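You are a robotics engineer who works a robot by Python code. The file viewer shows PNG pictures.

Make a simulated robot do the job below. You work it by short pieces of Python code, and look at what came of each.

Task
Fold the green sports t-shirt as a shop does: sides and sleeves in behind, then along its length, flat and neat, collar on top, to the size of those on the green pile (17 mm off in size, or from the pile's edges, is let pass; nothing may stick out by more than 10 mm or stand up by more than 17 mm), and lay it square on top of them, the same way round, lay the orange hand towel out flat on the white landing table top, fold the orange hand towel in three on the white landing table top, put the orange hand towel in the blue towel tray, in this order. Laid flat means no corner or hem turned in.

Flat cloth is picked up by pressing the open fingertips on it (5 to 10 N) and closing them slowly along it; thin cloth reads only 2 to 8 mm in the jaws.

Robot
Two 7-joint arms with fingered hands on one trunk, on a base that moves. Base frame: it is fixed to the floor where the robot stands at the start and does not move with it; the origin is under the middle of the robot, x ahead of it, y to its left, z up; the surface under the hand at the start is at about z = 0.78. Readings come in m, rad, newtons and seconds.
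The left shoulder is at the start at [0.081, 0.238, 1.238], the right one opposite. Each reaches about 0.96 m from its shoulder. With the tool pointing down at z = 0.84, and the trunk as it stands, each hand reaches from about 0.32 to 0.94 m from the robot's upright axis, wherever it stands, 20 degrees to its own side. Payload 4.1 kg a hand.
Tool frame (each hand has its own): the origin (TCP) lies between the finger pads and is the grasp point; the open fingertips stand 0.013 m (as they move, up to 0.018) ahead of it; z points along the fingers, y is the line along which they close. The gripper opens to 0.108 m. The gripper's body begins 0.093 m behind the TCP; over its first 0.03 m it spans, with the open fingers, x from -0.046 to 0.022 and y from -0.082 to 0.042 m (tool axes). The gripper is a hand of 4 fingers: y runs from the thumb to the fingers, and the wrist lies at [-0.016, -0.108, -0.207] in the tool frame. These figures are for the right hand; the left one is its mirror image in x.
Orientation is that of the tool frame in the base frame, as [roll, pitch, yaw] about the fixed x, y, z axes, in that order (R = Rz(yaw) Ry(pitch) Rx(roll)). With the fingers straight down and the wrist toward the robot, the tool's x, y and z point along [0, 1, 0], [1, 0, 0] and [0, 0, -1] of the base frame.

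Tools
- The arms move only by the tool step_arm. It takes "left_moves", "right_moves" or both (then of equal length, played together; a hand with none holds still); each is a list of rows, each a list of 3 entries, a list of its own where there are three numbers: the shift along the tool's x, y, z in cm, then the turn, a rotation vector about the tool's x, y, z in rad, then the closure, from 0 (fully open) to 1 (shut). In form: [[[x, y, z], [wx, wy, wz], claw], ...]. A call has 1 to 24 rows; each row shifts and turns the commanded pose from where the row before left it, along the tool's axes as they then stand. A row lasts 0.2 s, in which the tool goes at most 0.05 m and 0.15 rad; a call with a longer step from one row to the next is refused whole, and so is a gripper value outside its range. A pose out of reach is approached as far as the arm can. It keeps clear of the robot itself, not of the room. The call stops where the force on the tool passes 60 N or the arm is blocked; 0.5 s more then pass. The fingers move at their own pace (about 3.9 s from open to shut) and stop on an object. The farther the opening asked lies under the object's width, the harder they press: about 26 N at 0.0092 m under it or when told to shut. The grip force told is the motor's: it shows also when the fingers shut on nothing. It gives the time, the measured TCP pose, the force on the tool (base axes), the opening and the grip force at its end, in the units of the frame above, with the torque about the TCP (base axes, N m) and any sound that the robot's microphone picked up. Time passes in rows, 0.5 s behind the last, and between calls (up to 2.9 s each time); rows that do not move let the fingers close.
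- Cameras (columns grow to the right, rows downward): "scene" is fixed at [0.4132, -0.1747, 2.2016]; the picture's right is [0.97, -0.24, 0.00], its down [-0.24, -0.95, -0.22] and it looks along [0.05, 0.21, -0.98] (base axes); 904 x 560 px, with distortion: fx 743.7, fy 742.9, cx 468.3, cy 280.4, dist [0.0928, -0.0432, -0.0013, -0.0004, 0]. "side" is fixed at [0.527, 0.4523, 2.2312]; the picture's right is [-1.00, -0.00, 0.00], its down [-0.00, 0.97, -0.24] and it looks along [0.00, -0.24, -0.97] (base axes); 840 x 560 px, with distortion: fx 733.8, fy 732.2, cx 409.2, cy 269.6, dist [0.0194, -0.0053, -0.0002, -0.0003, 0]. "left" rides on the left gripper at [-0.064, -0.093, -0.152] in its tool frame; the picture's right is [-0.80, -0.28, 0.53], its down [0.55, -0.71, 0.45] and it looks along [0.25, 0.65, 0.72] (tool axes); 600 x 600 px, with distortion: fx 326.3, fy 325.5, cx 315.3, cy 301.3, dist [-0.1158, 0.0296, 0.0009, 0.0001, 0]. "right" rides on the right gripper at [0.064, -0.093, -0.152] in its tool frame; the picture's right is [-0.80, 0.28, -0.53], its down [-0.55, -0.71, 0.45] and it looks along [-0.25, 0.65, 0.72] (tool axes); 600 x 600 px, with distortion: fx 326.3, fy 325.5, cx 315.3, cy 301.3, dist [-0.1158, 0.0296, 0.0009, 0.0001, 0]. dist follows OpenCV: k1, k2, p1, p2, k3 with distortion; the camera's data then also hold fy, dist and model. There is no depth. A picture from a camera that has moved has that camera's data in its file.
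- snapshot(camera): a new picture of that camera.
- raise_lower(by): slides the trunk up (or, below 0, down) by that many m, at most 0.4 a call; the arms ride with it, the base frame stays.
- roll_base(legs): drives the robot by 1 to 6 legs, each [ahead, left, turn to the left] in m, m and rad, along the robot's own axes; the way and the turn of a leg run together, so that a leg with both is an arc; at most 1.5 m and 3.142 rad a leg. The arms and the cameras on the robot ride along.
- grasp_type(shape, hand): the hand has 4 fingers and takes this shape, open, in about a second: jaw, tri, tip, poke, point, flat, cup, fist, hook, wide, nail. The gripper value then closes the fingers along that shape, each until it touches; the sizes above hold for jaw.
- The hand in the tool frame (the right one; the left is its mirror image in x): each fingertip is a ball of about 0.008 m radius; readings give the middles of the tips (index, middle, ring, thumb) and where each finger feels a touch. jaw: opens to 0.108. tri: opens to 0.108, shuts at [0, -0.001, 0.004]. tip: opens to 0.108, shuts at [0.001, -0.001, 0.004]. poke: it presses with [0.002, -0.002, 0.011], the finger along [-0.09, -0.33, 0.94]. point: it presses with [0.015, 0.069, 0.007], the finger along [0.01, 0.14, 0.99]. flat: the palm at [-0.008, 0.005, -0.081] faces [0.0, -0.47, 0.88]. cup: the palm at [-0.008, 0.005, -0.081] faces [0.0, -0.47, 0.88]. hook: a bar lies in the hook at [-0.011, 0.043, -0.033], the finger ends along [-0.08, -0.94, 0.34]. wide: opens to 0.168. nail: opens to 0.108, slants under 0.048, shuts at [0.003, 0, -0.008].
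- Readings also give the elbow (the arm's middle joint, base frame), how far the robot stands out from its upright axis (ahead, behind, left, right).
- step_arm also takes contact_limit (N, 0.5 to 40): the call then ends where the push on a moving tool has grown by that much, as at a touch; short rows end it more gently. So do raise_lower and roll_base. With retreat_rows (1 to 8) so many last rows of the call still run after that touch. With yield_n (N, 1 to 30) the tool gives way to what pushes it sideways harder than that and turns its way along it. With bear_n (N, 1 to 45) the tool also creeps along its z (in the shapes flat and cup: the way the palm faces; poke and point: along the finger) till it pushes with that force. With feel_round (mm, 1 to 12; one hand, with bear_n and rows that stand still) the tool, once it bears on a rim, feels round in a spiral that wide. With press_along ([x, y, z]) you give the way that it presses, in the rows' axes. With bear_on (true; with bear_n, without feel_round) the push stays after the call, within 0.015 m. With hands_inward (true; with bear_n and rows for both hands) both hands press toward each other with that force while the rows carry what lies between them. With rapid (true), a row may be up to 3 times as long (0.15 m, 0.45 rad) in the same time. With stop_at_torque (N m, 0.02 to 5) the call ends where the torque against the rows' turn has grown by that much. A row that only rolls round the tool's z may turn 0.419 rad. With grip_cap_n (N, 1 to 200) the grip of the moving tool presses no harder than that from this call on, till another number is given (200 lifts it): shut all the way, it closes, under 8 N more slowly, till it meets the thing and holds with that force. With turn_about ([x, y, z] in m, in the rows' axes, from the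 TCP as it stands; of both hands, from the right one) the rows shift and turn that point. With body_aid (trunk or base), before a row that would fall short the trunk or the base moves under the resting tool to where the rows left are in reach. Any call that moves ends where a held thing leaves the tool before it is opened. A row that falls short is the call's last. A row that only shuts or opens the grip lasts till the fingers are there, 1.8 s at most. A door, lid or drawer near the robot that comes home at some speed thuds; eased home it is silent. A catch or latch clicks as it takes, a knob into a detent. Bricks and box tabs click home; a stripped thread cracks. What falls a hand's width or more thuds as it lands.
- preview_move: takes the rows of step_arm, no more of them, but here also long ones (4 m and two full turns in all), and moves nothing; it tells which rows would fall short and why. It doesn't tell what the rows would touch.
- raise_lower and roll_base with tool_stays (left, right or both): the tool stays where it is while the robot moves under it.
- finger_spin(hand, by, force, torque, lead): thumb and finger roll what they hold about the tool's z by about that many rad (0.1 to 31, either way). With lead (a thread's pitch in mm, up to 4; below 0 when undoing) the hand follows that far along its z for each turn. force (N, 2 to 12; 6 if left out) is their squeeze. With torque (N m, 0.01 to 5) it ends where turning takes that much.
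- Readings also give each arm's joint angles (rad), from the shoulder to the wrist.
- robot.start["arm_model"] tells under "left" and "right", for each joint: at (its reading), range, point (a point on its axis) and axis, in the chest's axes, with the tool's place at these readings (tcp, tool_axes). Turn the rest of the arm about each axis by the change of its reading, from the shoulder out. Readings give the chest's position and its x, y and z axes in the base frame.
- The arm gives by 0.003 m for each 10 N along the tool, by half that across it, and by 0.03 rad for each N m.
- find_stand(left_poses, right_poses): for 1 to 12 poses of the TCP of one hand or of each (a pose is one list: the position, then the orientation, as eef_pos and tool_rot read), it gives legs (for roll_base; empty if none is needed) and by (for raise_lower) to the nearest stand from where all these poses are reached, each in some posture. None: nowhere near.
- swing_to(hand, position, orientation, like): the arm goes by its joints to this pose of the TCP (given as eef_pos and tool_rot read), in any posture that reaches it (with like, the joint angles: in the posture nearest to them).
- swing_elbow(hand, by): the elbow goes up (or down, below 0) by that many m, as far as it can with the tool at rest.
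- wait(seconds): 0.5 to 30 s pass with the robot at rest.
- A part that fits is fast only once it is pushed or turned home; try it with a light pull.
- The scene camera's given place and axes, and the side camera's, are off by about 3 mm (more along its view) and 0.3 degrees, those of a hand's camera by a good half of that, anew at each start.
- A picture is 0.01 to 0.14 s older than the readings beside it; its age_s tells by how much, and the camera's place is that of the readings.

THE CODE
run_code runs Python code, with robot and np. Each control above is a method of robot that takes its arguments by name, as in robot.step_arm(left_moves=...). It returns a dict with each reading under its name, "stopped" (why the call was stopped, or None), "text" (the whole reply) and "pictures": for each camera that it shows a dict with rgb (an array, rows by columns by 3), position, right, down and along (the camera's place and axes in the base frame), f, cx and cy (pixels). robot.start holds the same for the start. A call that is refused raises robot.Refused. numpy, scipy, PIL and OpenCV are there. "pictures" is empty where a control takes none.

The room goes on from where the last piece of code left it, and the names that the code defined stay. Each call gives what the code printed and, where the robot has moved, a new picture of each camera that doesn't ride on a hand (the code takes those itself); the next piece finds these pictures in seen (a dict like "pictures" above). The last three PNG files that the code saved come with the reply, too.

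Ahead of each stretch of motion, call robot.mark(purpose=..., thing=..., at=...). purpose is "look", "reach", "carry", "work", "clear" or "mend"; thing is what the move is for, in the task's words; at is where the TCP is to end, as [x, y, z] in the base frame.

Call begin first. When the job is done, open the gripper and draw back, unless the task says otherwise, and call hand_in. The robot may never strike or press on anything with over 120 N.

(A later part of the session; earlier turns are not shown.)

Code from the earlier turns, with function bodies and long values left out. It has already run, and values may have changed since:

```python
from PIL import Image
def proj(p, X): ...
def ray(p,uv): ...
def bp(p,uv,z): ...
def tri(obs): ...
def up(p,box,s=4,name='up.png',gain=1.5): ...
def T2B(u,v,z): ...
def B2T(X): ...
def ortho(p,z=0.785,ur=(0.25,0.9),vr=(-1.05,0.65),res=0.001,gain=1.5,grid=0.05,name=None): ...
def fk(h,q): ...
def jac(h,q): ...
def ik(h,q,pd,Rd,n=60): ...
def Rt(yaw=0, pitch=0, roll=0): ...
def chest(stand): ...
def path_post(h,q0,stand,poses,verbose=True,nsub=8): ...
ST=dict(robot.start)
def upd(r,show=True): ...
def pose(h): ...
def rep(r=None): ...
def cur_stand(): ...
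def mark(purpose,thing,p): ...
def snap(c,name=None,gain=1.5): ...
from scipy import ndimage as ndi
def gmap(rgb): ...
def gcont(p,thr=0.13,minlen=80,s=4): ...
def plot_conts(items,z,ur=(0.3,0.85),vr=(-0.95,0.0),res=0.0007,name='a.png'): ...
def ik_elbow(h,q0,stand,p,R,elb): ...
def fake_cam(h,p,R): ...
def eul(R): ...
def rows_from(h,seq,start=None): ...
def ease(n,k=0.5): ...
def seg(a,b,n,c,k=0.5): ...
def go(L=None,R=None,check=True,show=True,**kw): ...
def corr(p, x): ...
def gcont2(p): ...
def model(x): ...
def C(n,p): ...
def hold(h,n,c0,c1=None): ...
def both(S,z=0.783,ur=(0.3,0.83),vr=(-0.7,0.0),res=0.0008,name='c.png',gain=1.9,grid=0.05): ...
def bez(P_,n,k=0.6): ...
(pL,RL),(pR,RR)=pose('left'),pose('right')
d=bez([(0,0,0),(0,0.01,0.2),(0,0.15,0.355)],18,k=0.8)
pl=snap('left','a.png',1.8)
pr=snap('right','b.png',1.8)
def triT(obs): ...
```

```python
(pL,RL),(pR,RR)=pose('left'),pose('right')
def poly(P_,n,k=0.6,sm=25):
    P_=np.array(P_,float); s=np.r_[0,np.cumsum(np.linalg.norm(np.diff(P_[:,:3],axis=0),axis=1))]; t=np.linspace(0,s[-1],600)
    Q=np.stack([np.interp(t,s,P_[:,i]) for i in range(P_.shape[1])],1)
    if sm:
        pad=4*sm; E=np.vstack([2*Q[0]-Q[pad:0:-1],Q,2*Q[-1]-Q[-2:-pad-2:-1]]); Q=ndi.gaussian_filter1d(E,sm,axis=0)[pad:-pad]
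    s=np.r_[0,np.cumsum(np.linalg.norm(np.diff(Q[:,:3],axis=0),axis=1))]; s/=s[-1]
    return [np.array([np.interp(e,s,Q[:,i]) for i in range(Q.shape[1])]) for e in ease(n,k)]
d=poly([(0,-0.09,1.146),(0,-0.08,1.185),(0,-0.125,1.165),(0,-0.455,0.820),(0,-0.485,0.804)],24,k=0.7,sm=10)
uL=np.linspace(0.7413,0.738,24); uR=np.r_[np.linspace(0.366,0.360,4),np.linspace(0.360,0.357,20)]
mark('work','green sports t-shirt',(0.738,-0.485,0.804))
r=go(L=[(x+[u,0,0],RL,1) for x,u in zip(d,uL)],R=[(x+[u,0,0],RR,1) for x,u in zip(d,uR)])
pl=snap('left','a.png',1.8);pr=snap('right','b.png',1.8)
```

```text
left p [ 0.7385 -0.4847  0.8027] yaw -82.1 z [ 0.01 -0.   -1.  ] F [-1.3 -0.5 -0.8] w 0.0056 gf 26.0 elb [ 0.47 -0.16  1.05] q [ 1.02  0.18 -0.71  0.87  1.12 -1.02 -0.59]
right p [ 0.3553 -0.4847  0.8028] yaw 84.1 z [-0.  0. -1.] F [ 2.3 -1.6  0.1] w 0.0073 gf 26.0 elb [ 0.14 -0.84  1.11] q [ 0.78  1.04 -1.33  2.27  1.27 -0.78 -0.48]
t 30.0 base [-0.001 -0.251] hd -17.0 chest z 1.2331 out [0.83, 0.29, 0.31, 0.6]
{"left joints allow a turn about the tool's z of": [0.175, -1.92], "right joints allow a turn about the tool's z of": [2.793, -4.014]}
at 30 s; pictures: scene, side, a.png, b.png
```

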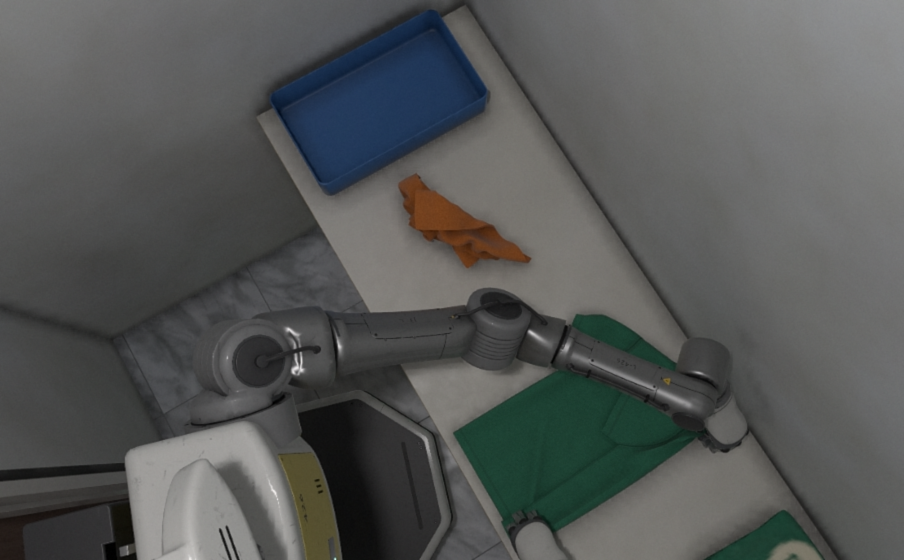

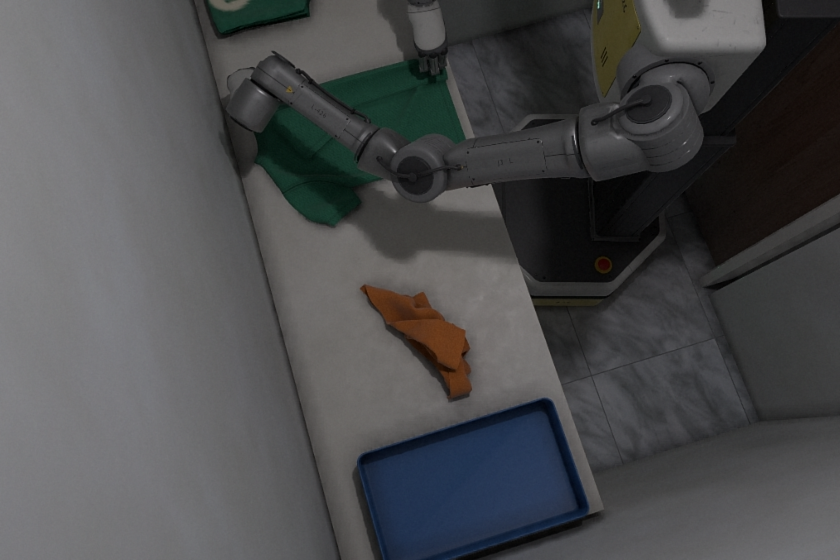

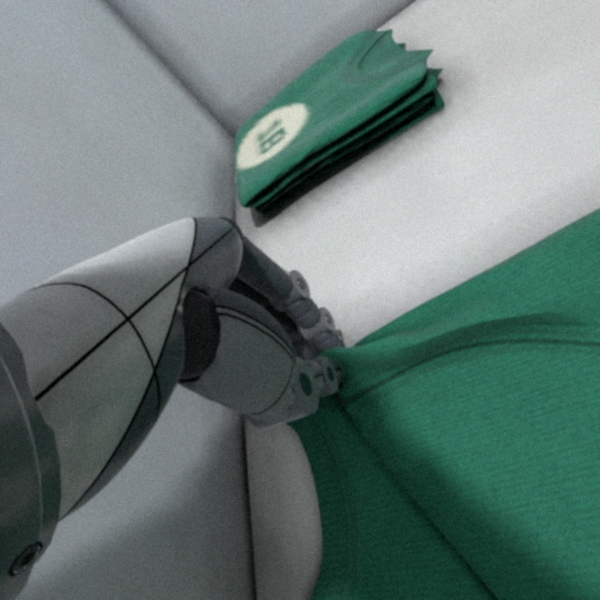

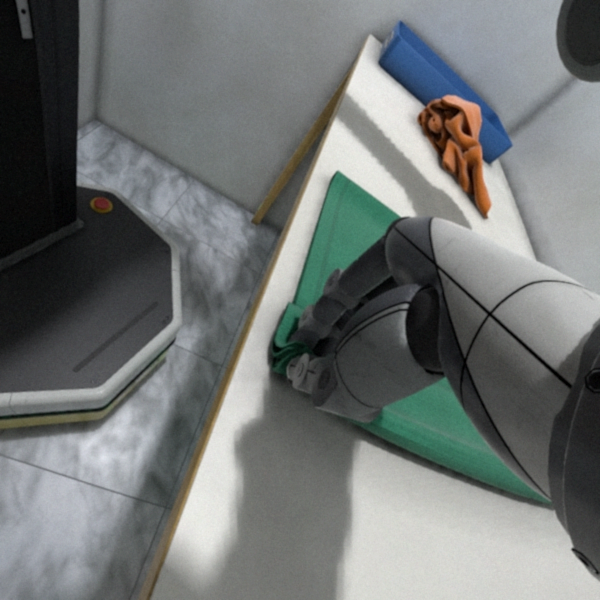

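```python
both(seen,z=0.784,gain=2.2)
ortho(C('left',pl),z=0.815,ur=(0.53,0.84),vr=(-0.93,-0.62),res=0.0004,gain=2,name='a.png');
PILE_L=pl
up(pr,(240,270,380,410),7,'b.png',gain=2.8)
```

```text
at 30 s; pictures: c.png, a.png, b.png
```

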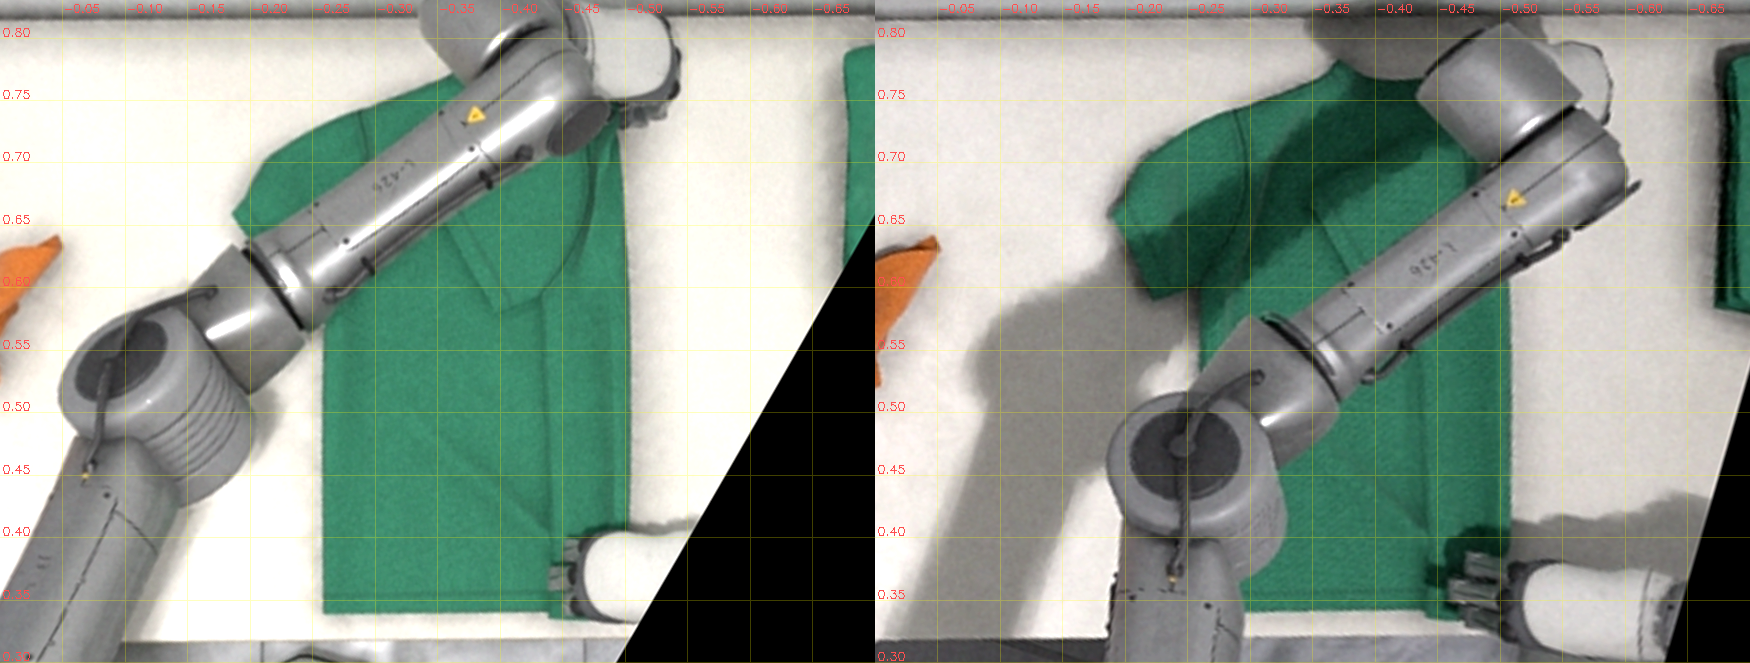

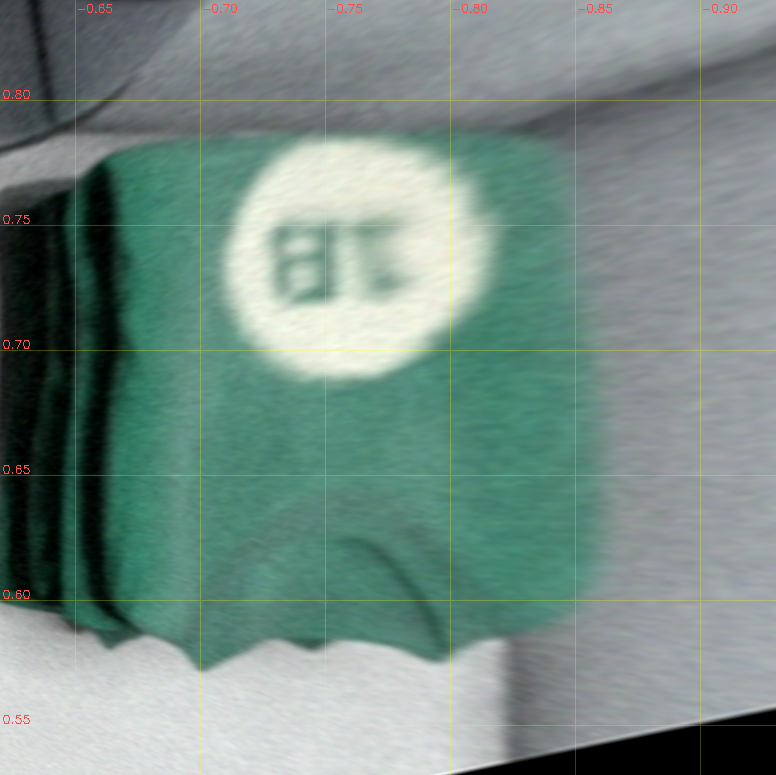

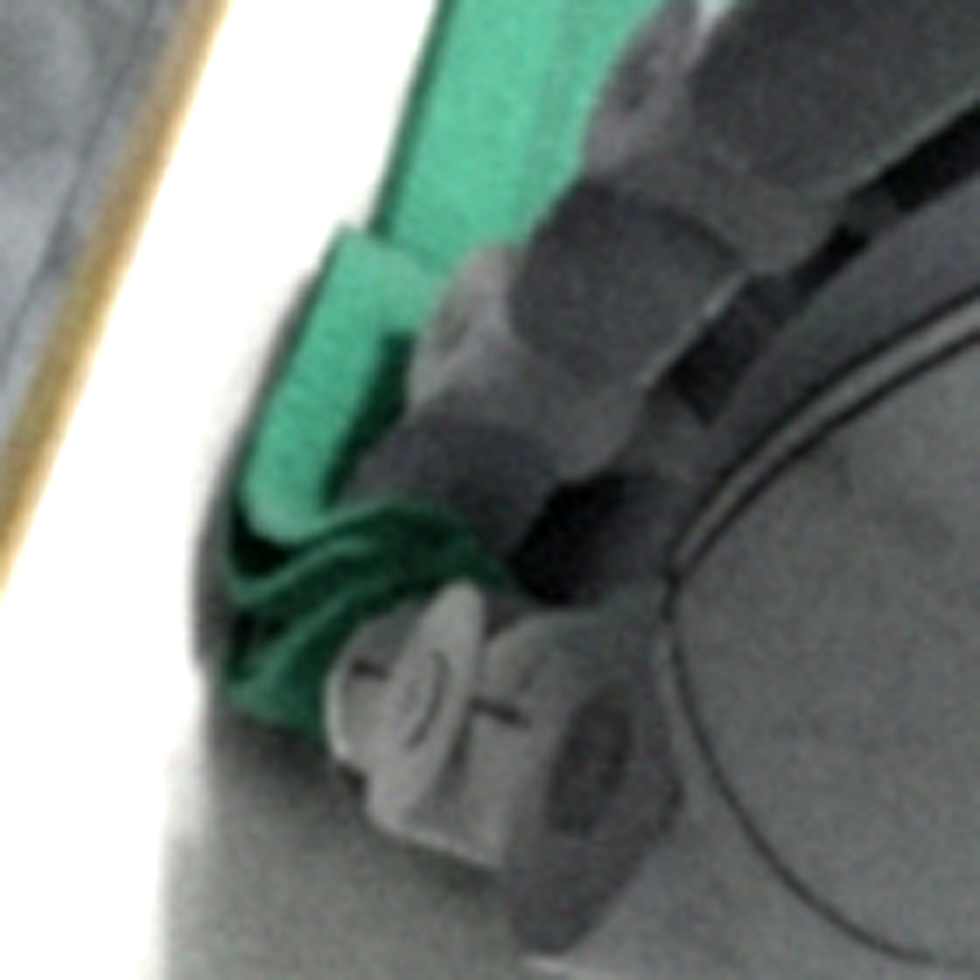

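```python
(pL,RL),(pR,RR)=pose('left'),pose('right')
mark('clear','green sports t-shirt',pL+[0,-0.016,0.05])
d=[np.array([0,-0.003*(i+1),0]) for i in range(6)]+[np.array([0,-0.020,0.006]),np.array([0,-0.021,0.02]),np.array([0,-0.016,0.05])]
cs=[0.93,0.88,0.82,0.76,0.70,0.68,0.68,0.68,0.68]
L=[(pL+x,RL,c) for x,c in zip(d,cs)];R=[(pR+x,RR,c) for x,c in zip(d,cs)]
L+=[(x,RL,0.68) for x in bez([L[-1][0],L[-1][0]+[0,0.03,0.07],(0.68,-0.20,0.90)],11,k=0.5)]
R+=[(x,RR,0.68) for x in bez([R[-1][0],R[-1][0]+[0,0.03,0.07],(0.355,-0.28,0.90)],11,k=0.5)]
r=go(L=L,R=R)
pl=snap('left','a.png',1.8);pr=snap('right','b.png',1.8)
```

```text
left p [ 0.6798 -0.1993  0.9009] yaw -82.1 z [ 0.01 -0.   -1.  ] F [-0.7 -0.3  0.1] w 0.0333 gf 0.0 elb [0.42 0.13 1.03] q [ 0.58  0.8  -0.43  1.82  1.29 -1.32 -0.44]
right p [ 0.3557 -0.28    0.9006] yaw 84.1 z [-0.    0.01 -1.  ] F [ 1.  -0.4 -1. ] w 0.0347 gf 0.1 elb [ 0.28 -0.72  1.06] q [ 0.96  0.58 -1.33  2.38  0.96 -1.08  0.16]
t 35.1 base [-0.001 -0.251] hd -17.0 chest z 1.2353 out [0.7, 0.29, 0.57, 0.44]
{"left joints allow a turn about the tool's z of": [2.793, -2.269], "right joints allow a turn about the tool's z of": [1.396, -3.84]}
at 35 s; pictures: scene, side, a.png, b.png
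```

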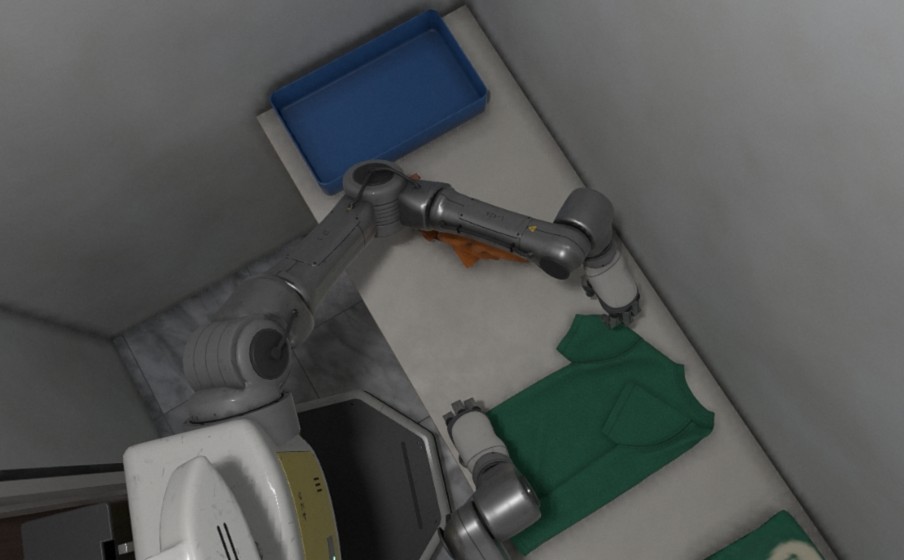

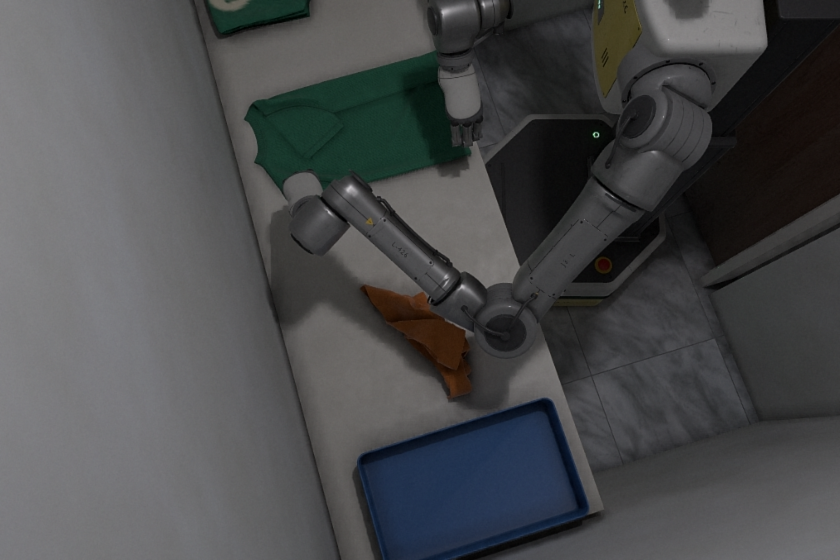

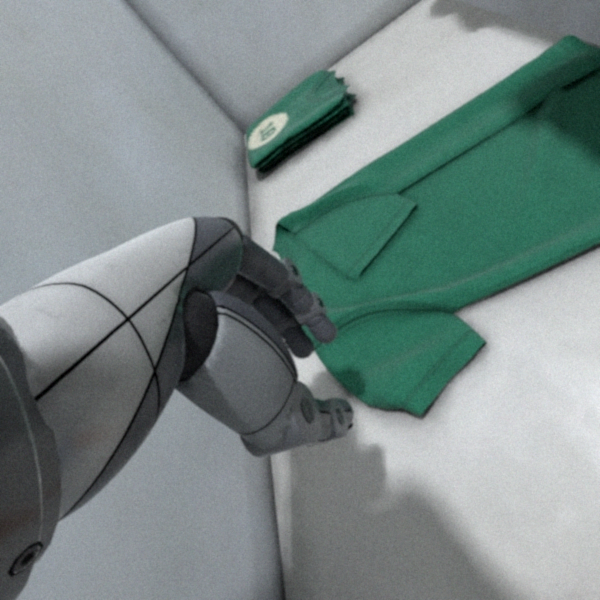

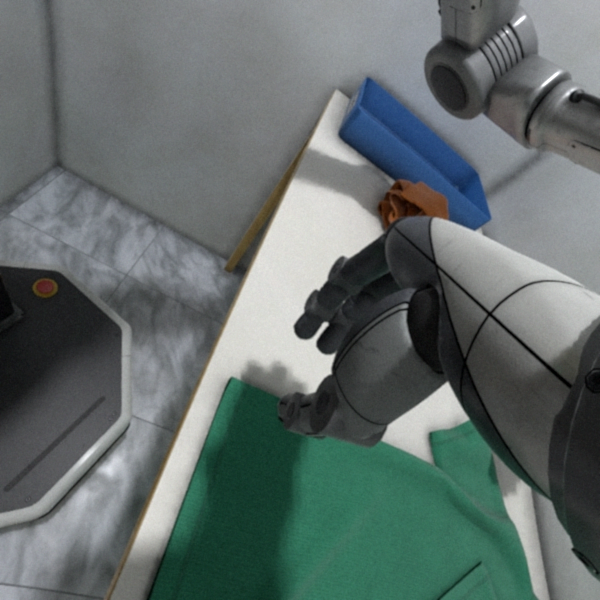

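```python
both(seen,z=0.785,gain=2.2)
ortho(C('left',pl),z=0.785,ur=(0.3,0.83),vr=(-0.6,-0.1),res=0.0005,gain=2.4,name='a.png');
ortho(C('right',pr),z=0.785,ur=(0.3,0.83),vr=(-0.6,-0.1),res=0.0005,gain=2.4,name='b.png');
```

```text
at 35 s; pictures: c.png, a.png, b.png
```

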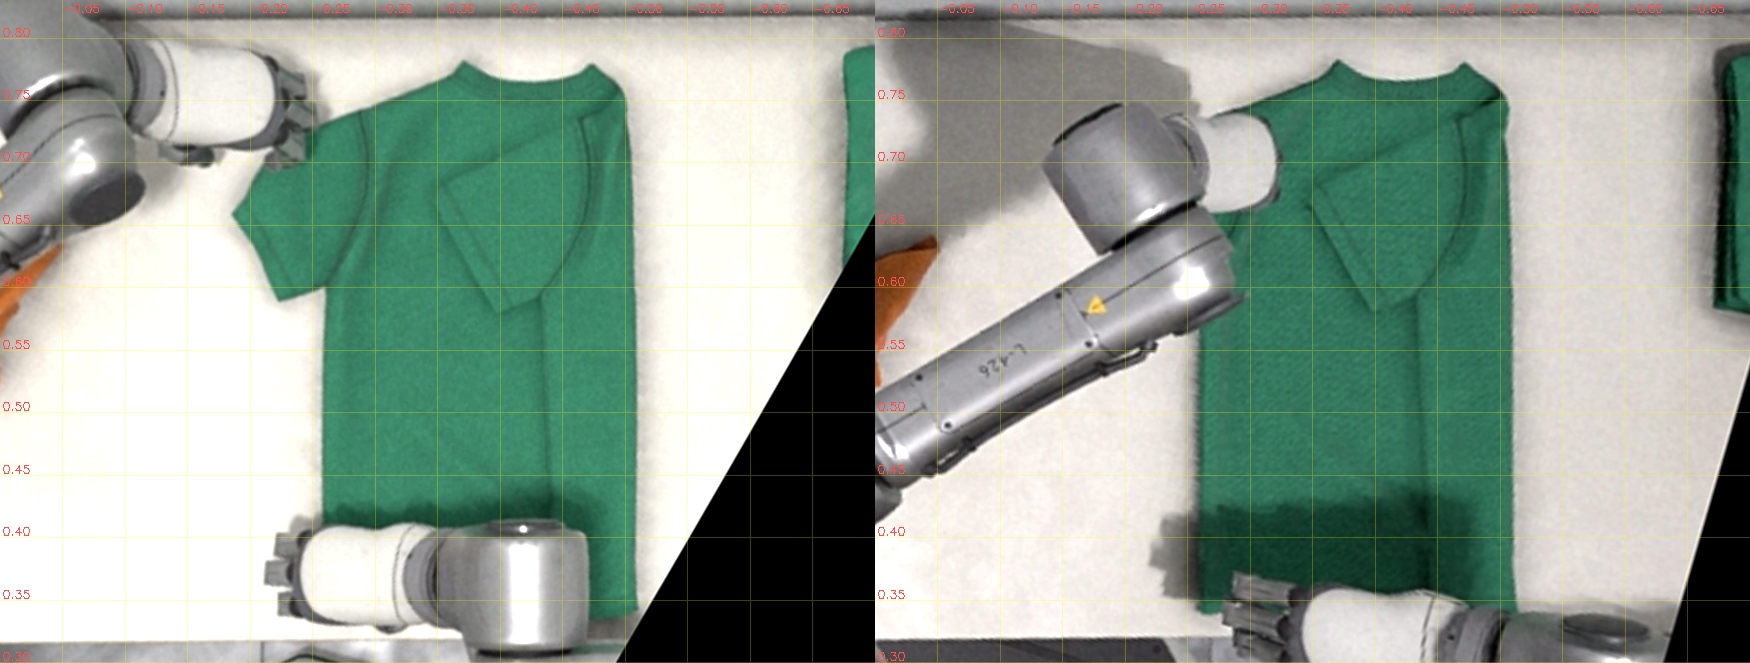

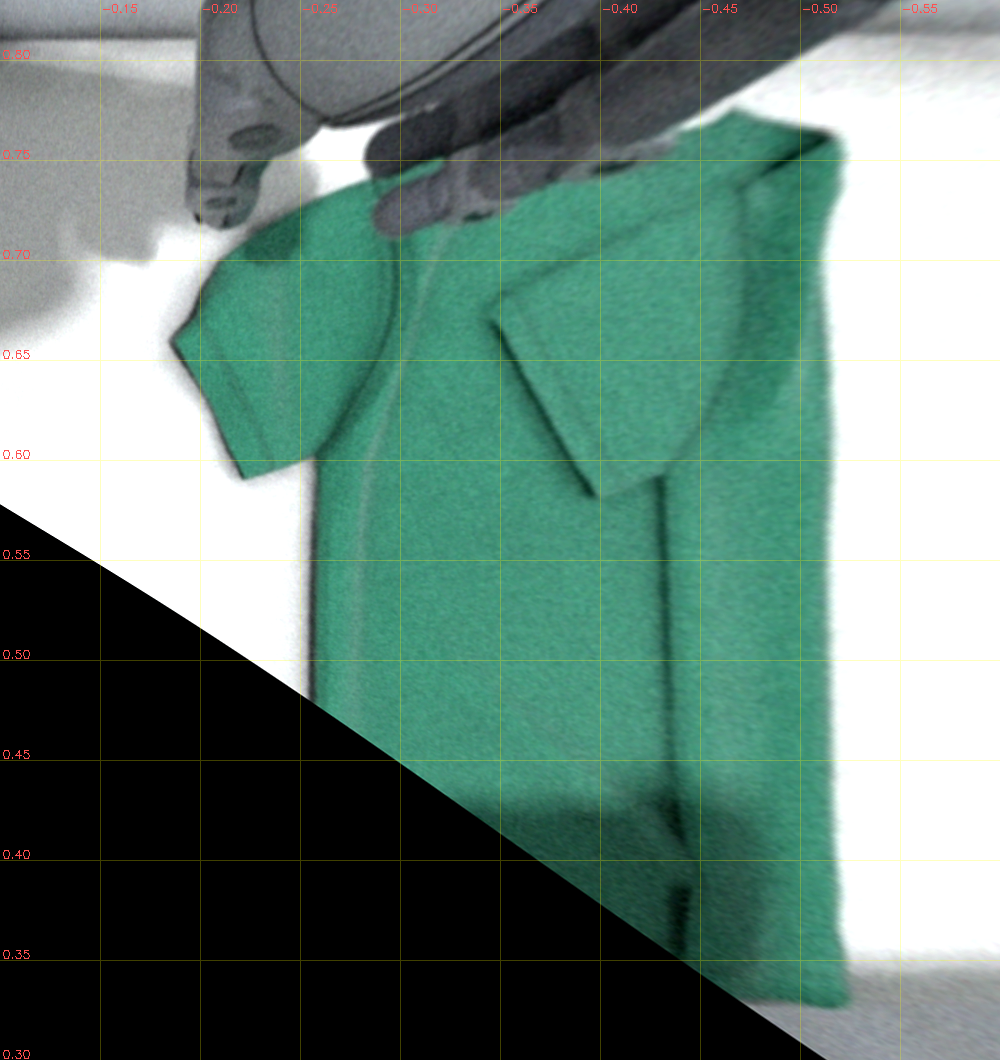

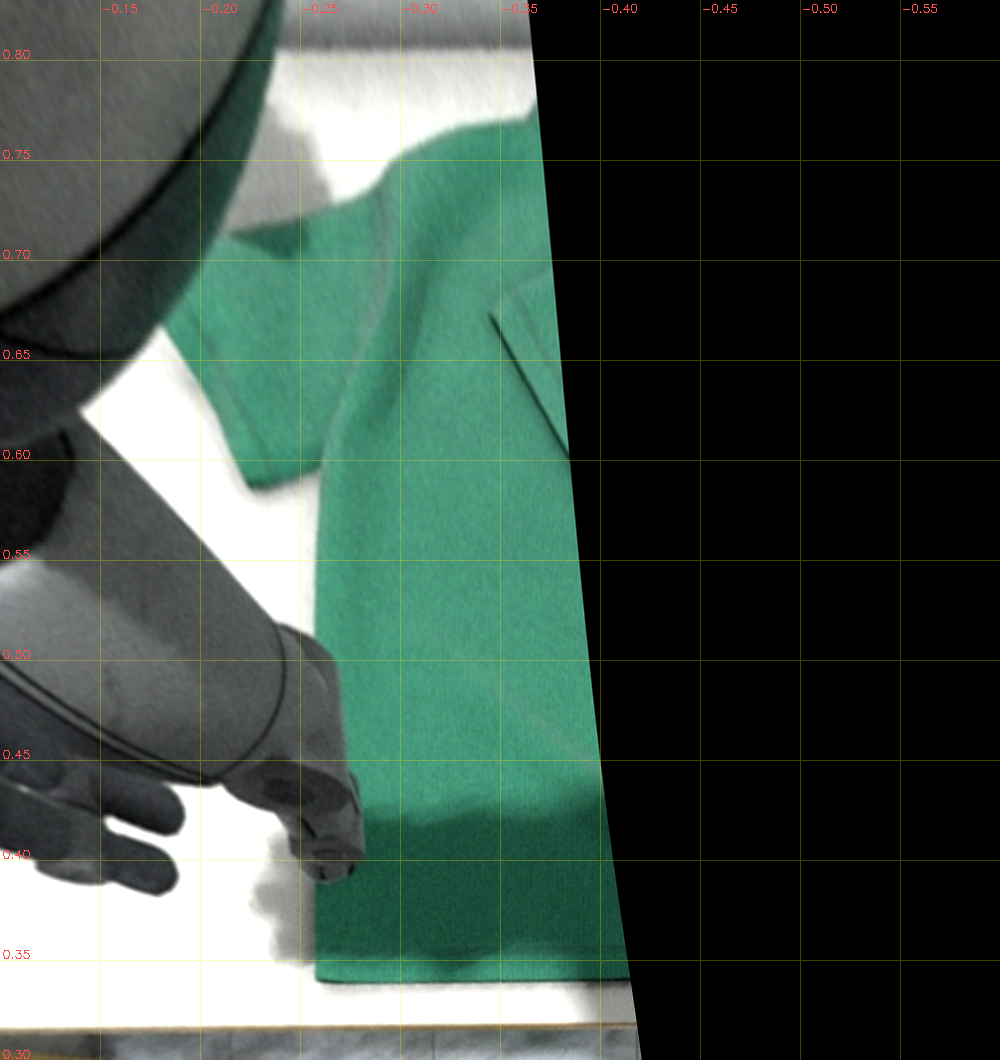

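```python
pL=np.array((0.675,-0.221,0.803));pR=np.array((0.371,-0.270,0.801))
RL=Rt(-84);RR=Rt(3)
# check the coming fold for reach
tL=seg(pose('left'),(pL,RL),11,0.75)+seg((pL,RL),((0.675,-0.39,0.81),RL),8,1)
tR=seg(pose('right'),(pR,RR),11,0.74,k=0.2)+seg((pR,RR),((0.381,-0.345,0.818),Rt(3,0,50)),8,1)
print(robot.preview_move(left_moves=rows_from('left',tL),right_moves=rows_from('right',tR))['text'][:300])
path_post('right',ST['right_joint angles'],cur_stand(),[(pR,RR),((0.381,-0.345,0.818),Rt(3,0,50))]);
mark('reach','green sports t-shirt',pL)
R_=seg(pose('right'),(pR,RR),13,0.74,k=0.3)
R_=[(p,R,c) for (p,R,c) in R_]
zz=0.9006+(0.801-0.9006)*ease(13,1.0)
R_=[(np.r_[p[:2],z],R,c) for (p,R,c),z in zip(R_,zz)]
r=go(L=seg(pose('left'),(pL,RL),13,0.75,k=0.9),R=R_)
pl=snap('left','a.png',2);pr=snap('right','b.png',2)
```

```text
every row is in reach
left fingertips at the last pose, as now bent (base frame): [[0.76, -0.208, 0.806], [0.777, -0.201, 0.806], [0.793, -0.195, 0.81], [0.75, -0.157, 0.807]]
right fingertips at the last pose, as now bent (base frame): [[0.484, -0.207, 0.822], [0.488, -0.217, 0.809], [0.493, -0.231
right [ 0.371 -0.27   0.801] err 0.0000 q [ 0.41  0.2  -1.42  2.12 -0.18 -1.73  1.19] elb [ 0.15 -0.58  0.88] wr [ 0.26 -0.29  1.01]
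right [ 0.381 -0.345  0.818] err 0.0000 q [ 0.18  0.68 -1.05  2.22  0.37 -0.64  1.24] elb [ 0.02 -0.74  0.93] wr [ 0.28 -0.52  0.94]
left p [ 0.6752 -0.2209  0.8032] yaw -84.2 z [-0.  0. -1.] F [-0.9 -0.3 -0.3] w 0.0262 gf 0.0 elb [0.41 0.1  1.  ] q [ 0.53  0.7  -0.53  1.66  1.21 -1.2  -0.58]
right p [ 0.3707 -0.27    0.8016] yaw 2.9 z [-0.  0. -1.] F [-0.6  0.1  0.3] w 0.0255 gf 0.1 elb [ 0.14 -0.58  0.88] q [ 0.39  0.2  -1.41  2.12 -0.2  -1.72  1.17]
t 38.3 base [-0.001 -0.251] hd -17.0 chest z 1.2351 out [0.7, 0.29, 0.54, 0.34]
{"left joints allow a turn about the tool's z of": [2.793, -2.793], "right joints allow a turn about the tool's z of": [0.698, -5.236]}
at 38 s; pictures: scene, side, a.png, b.png
```

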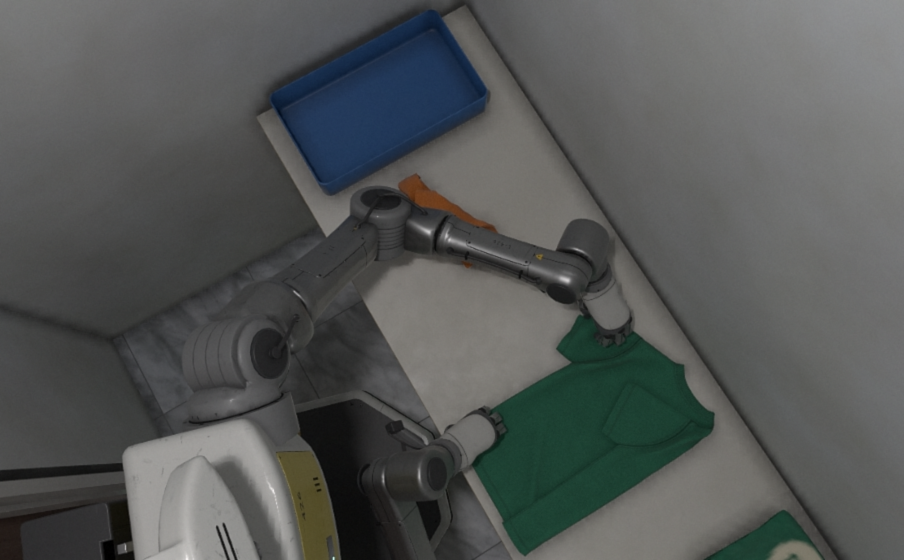

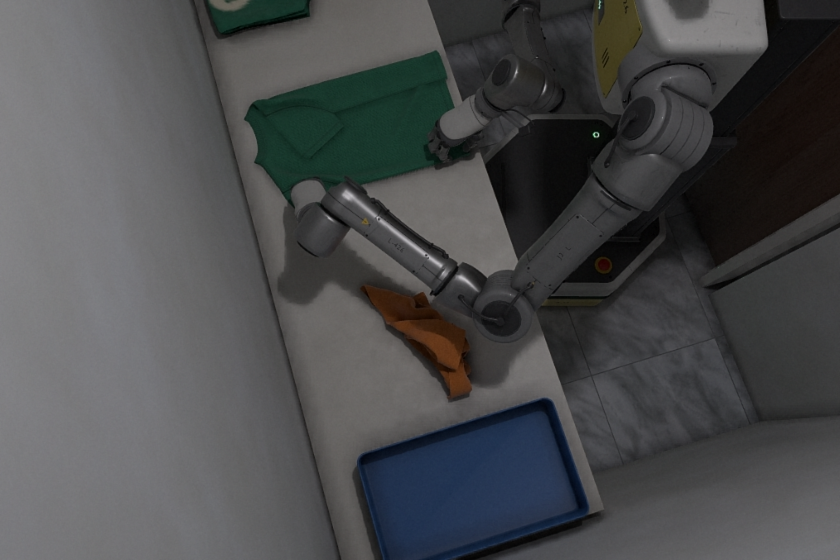

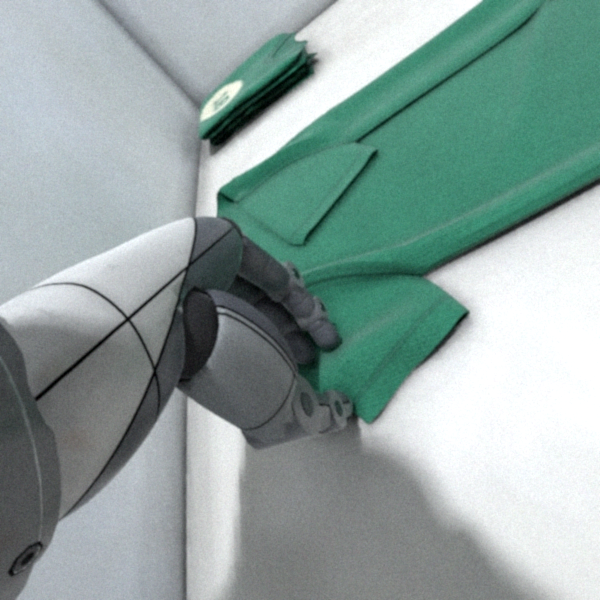

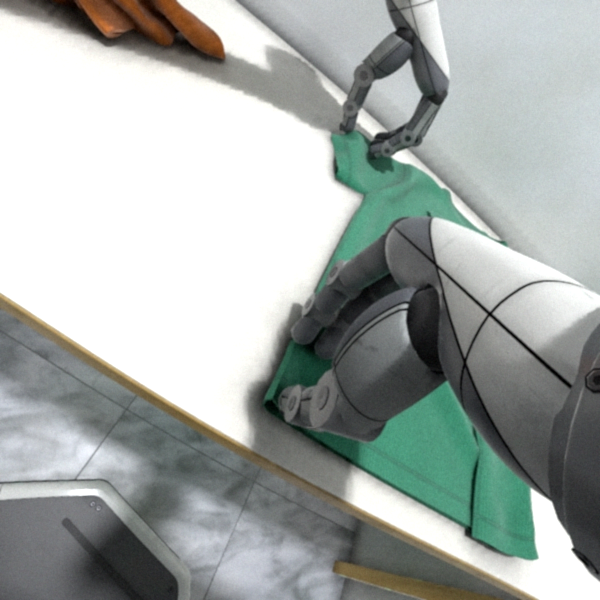

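```python
def pinch_rows(c0,shift,n=8,pre=6):
    return [[[0,0,0],[0,0,0],c0]]*pre+[[[0,shift*100/n if i<n else 0,0],[0,0,0],float(min(1,c0+(1-c0)*(i+1)/n))] for i in range(n+2)]
mark('work','green sports t-shirt',pose('left')[0]+[0,-0.009,-0.008])
r=upd(robot.step_arm(left_moves=hold('left',7,0.75),right_moves=hold('right',7,0.74),bear_n=6))
r=upd(robot.step_arm(left_moves=pinch_rows(0.75,0.009,pre=0),right_moves=pinch_rows(0.74,0.009,pre=0),bear_n=6))
print(ST['left_fingertips'],ST['right_fingertips'])
pl=snap('left','a.png',2);pr=snap('right','b.png',2)
both(seen,z=0.785,gain=2.2) if False else None
```

```text
left p [ 0.6754 -0.2217  0.7939] yaw -84.2 z [ 0.   -0.01 -1.  ] F [-2.4 -1.8  7.8] w 0.0255 gf 0.1 elb [0.41 0.1  0.99] q [ 0.52  0.69 -0.53  1.64  1.21 -1.18 -0.61]
right p [ 0.3707 -0.2701  0.7944] yaw 3.0 z [-0.  0. -1.] F [ 1.4 -1.   4.9] w 0.0283 gf 0.1 elb [ 0.14 -0.58  0.88] q [ 0.39  0.21 -1.41  2.1  -0.2  -1.69  1.17]
t 40.2 base [-0.001 -0.251] hd -17.0 chest z 1.2351 out [0.7, 0.29, 0.54, 0.34]
{'left_mean force': [-2.01, -1.78, 3.29], 'right_mean force': [0.84, -0.33, 3.19], "left joints allow a turn about the tool's z of": [2.793, -2.967], "right joints allow a turn about the tool's z of": [0.698, -5.236]}
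left p [ 0.6772 -0.2304  0.7929] yaw -84.2 z [ 0. -0. -1.] F [-2.3 -0.8  6.5] w 0.0028 gf 26.1 elb [0.41 0.09 0.99] q [ 0.54  0.67 -0.54  1.63  1.2  -1.18 -0.6 ]
right p [ 0.3797 -0.2691  0.7931] yaw 3.0 z [ 0.  0. -1.] F [-0.3  1.1  6.8] w 0.0063 gf 25.8 elb [ 0.14 -0.58  0.88] q [ 0.39  0.2  -1.4   2.08 -0.19 -1.68  1.17]
t 42.7 base [-0.001 -0.251] hd -17.0 chest z 1.2351 out [0.7, 0.29, 0.53, 0.34]
{'left_mean force': [-2.82, -1.22, 6.42], 'right_mean force': [-0.05, 0.14, 6.9], "left joints allow a turn about the tool's z of": [2.793, -2.443], "right joints allow a turn about the tool's z of": [0.698, -5.236]}
[[-0.0155, 0.0061, 0.0025], [0.0103, 0.0067, 0.0022], [0.0271, 0.0043, 0.0005], [-0.0019, -0.003, 0.0003]] [[0.0067, 0.0103, 0.0038], [-0.0107, 0.0079, 0.0018], [-0.0265, 0.0054, -0.0006], [0.0022, -0.0024, -0.0001]]
at 43 s; pictures: scene, side, a.png, b.png
```

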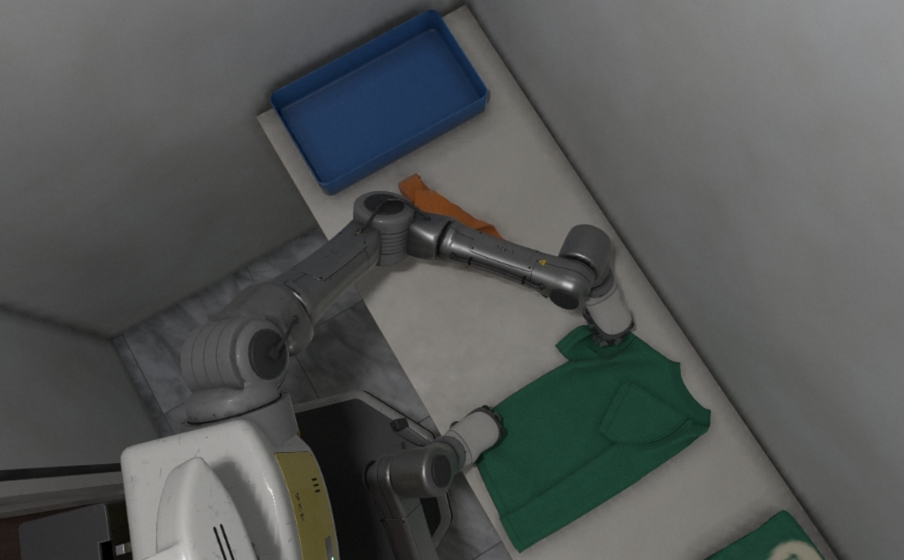

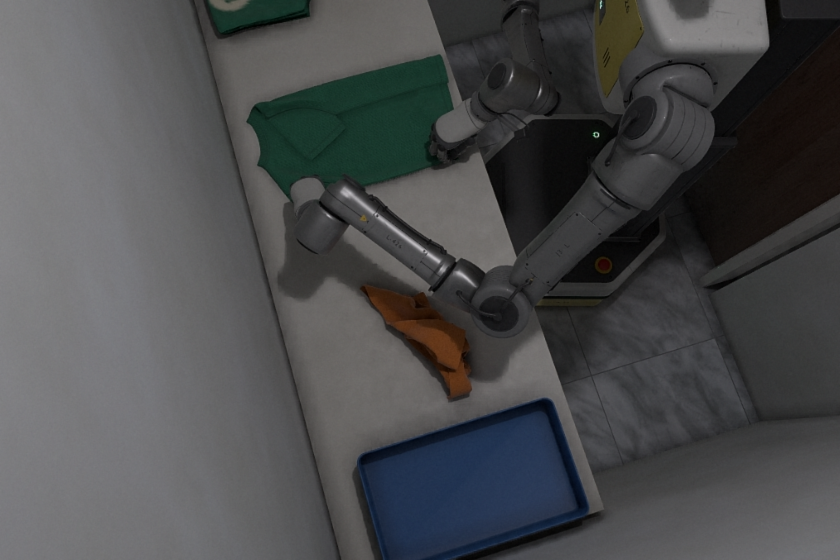

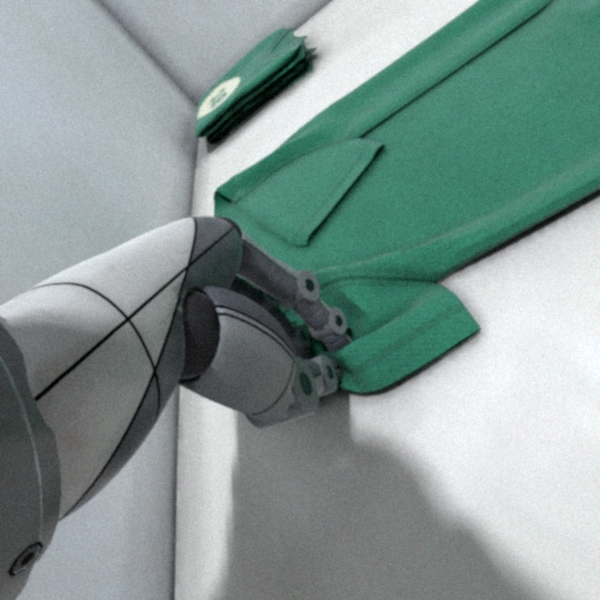

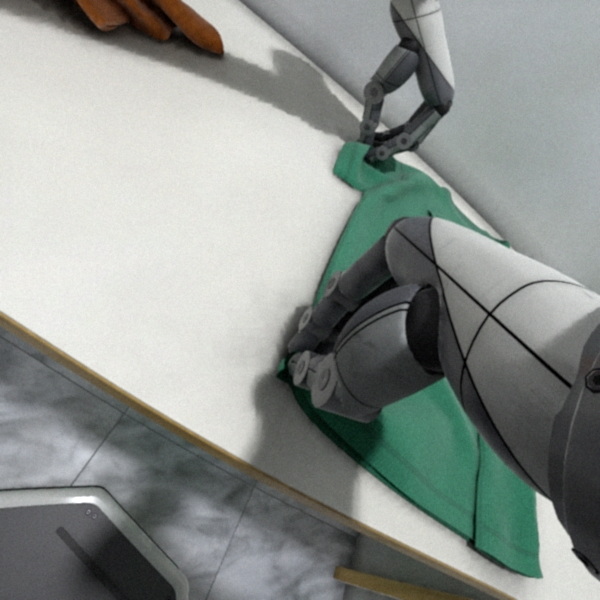

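```python
both(seen,z=0.785,gain=2.2,vr=(-0.6,-0.1),res=0.0006)
up(pl,(260,260,500,440),5,'a.png',gain=2.6)
up(pr,(240,300,400,460),6,'b.png',gain=2.8)
```

```text
at 43 s; pictures: c.png, a.png, b.png
```

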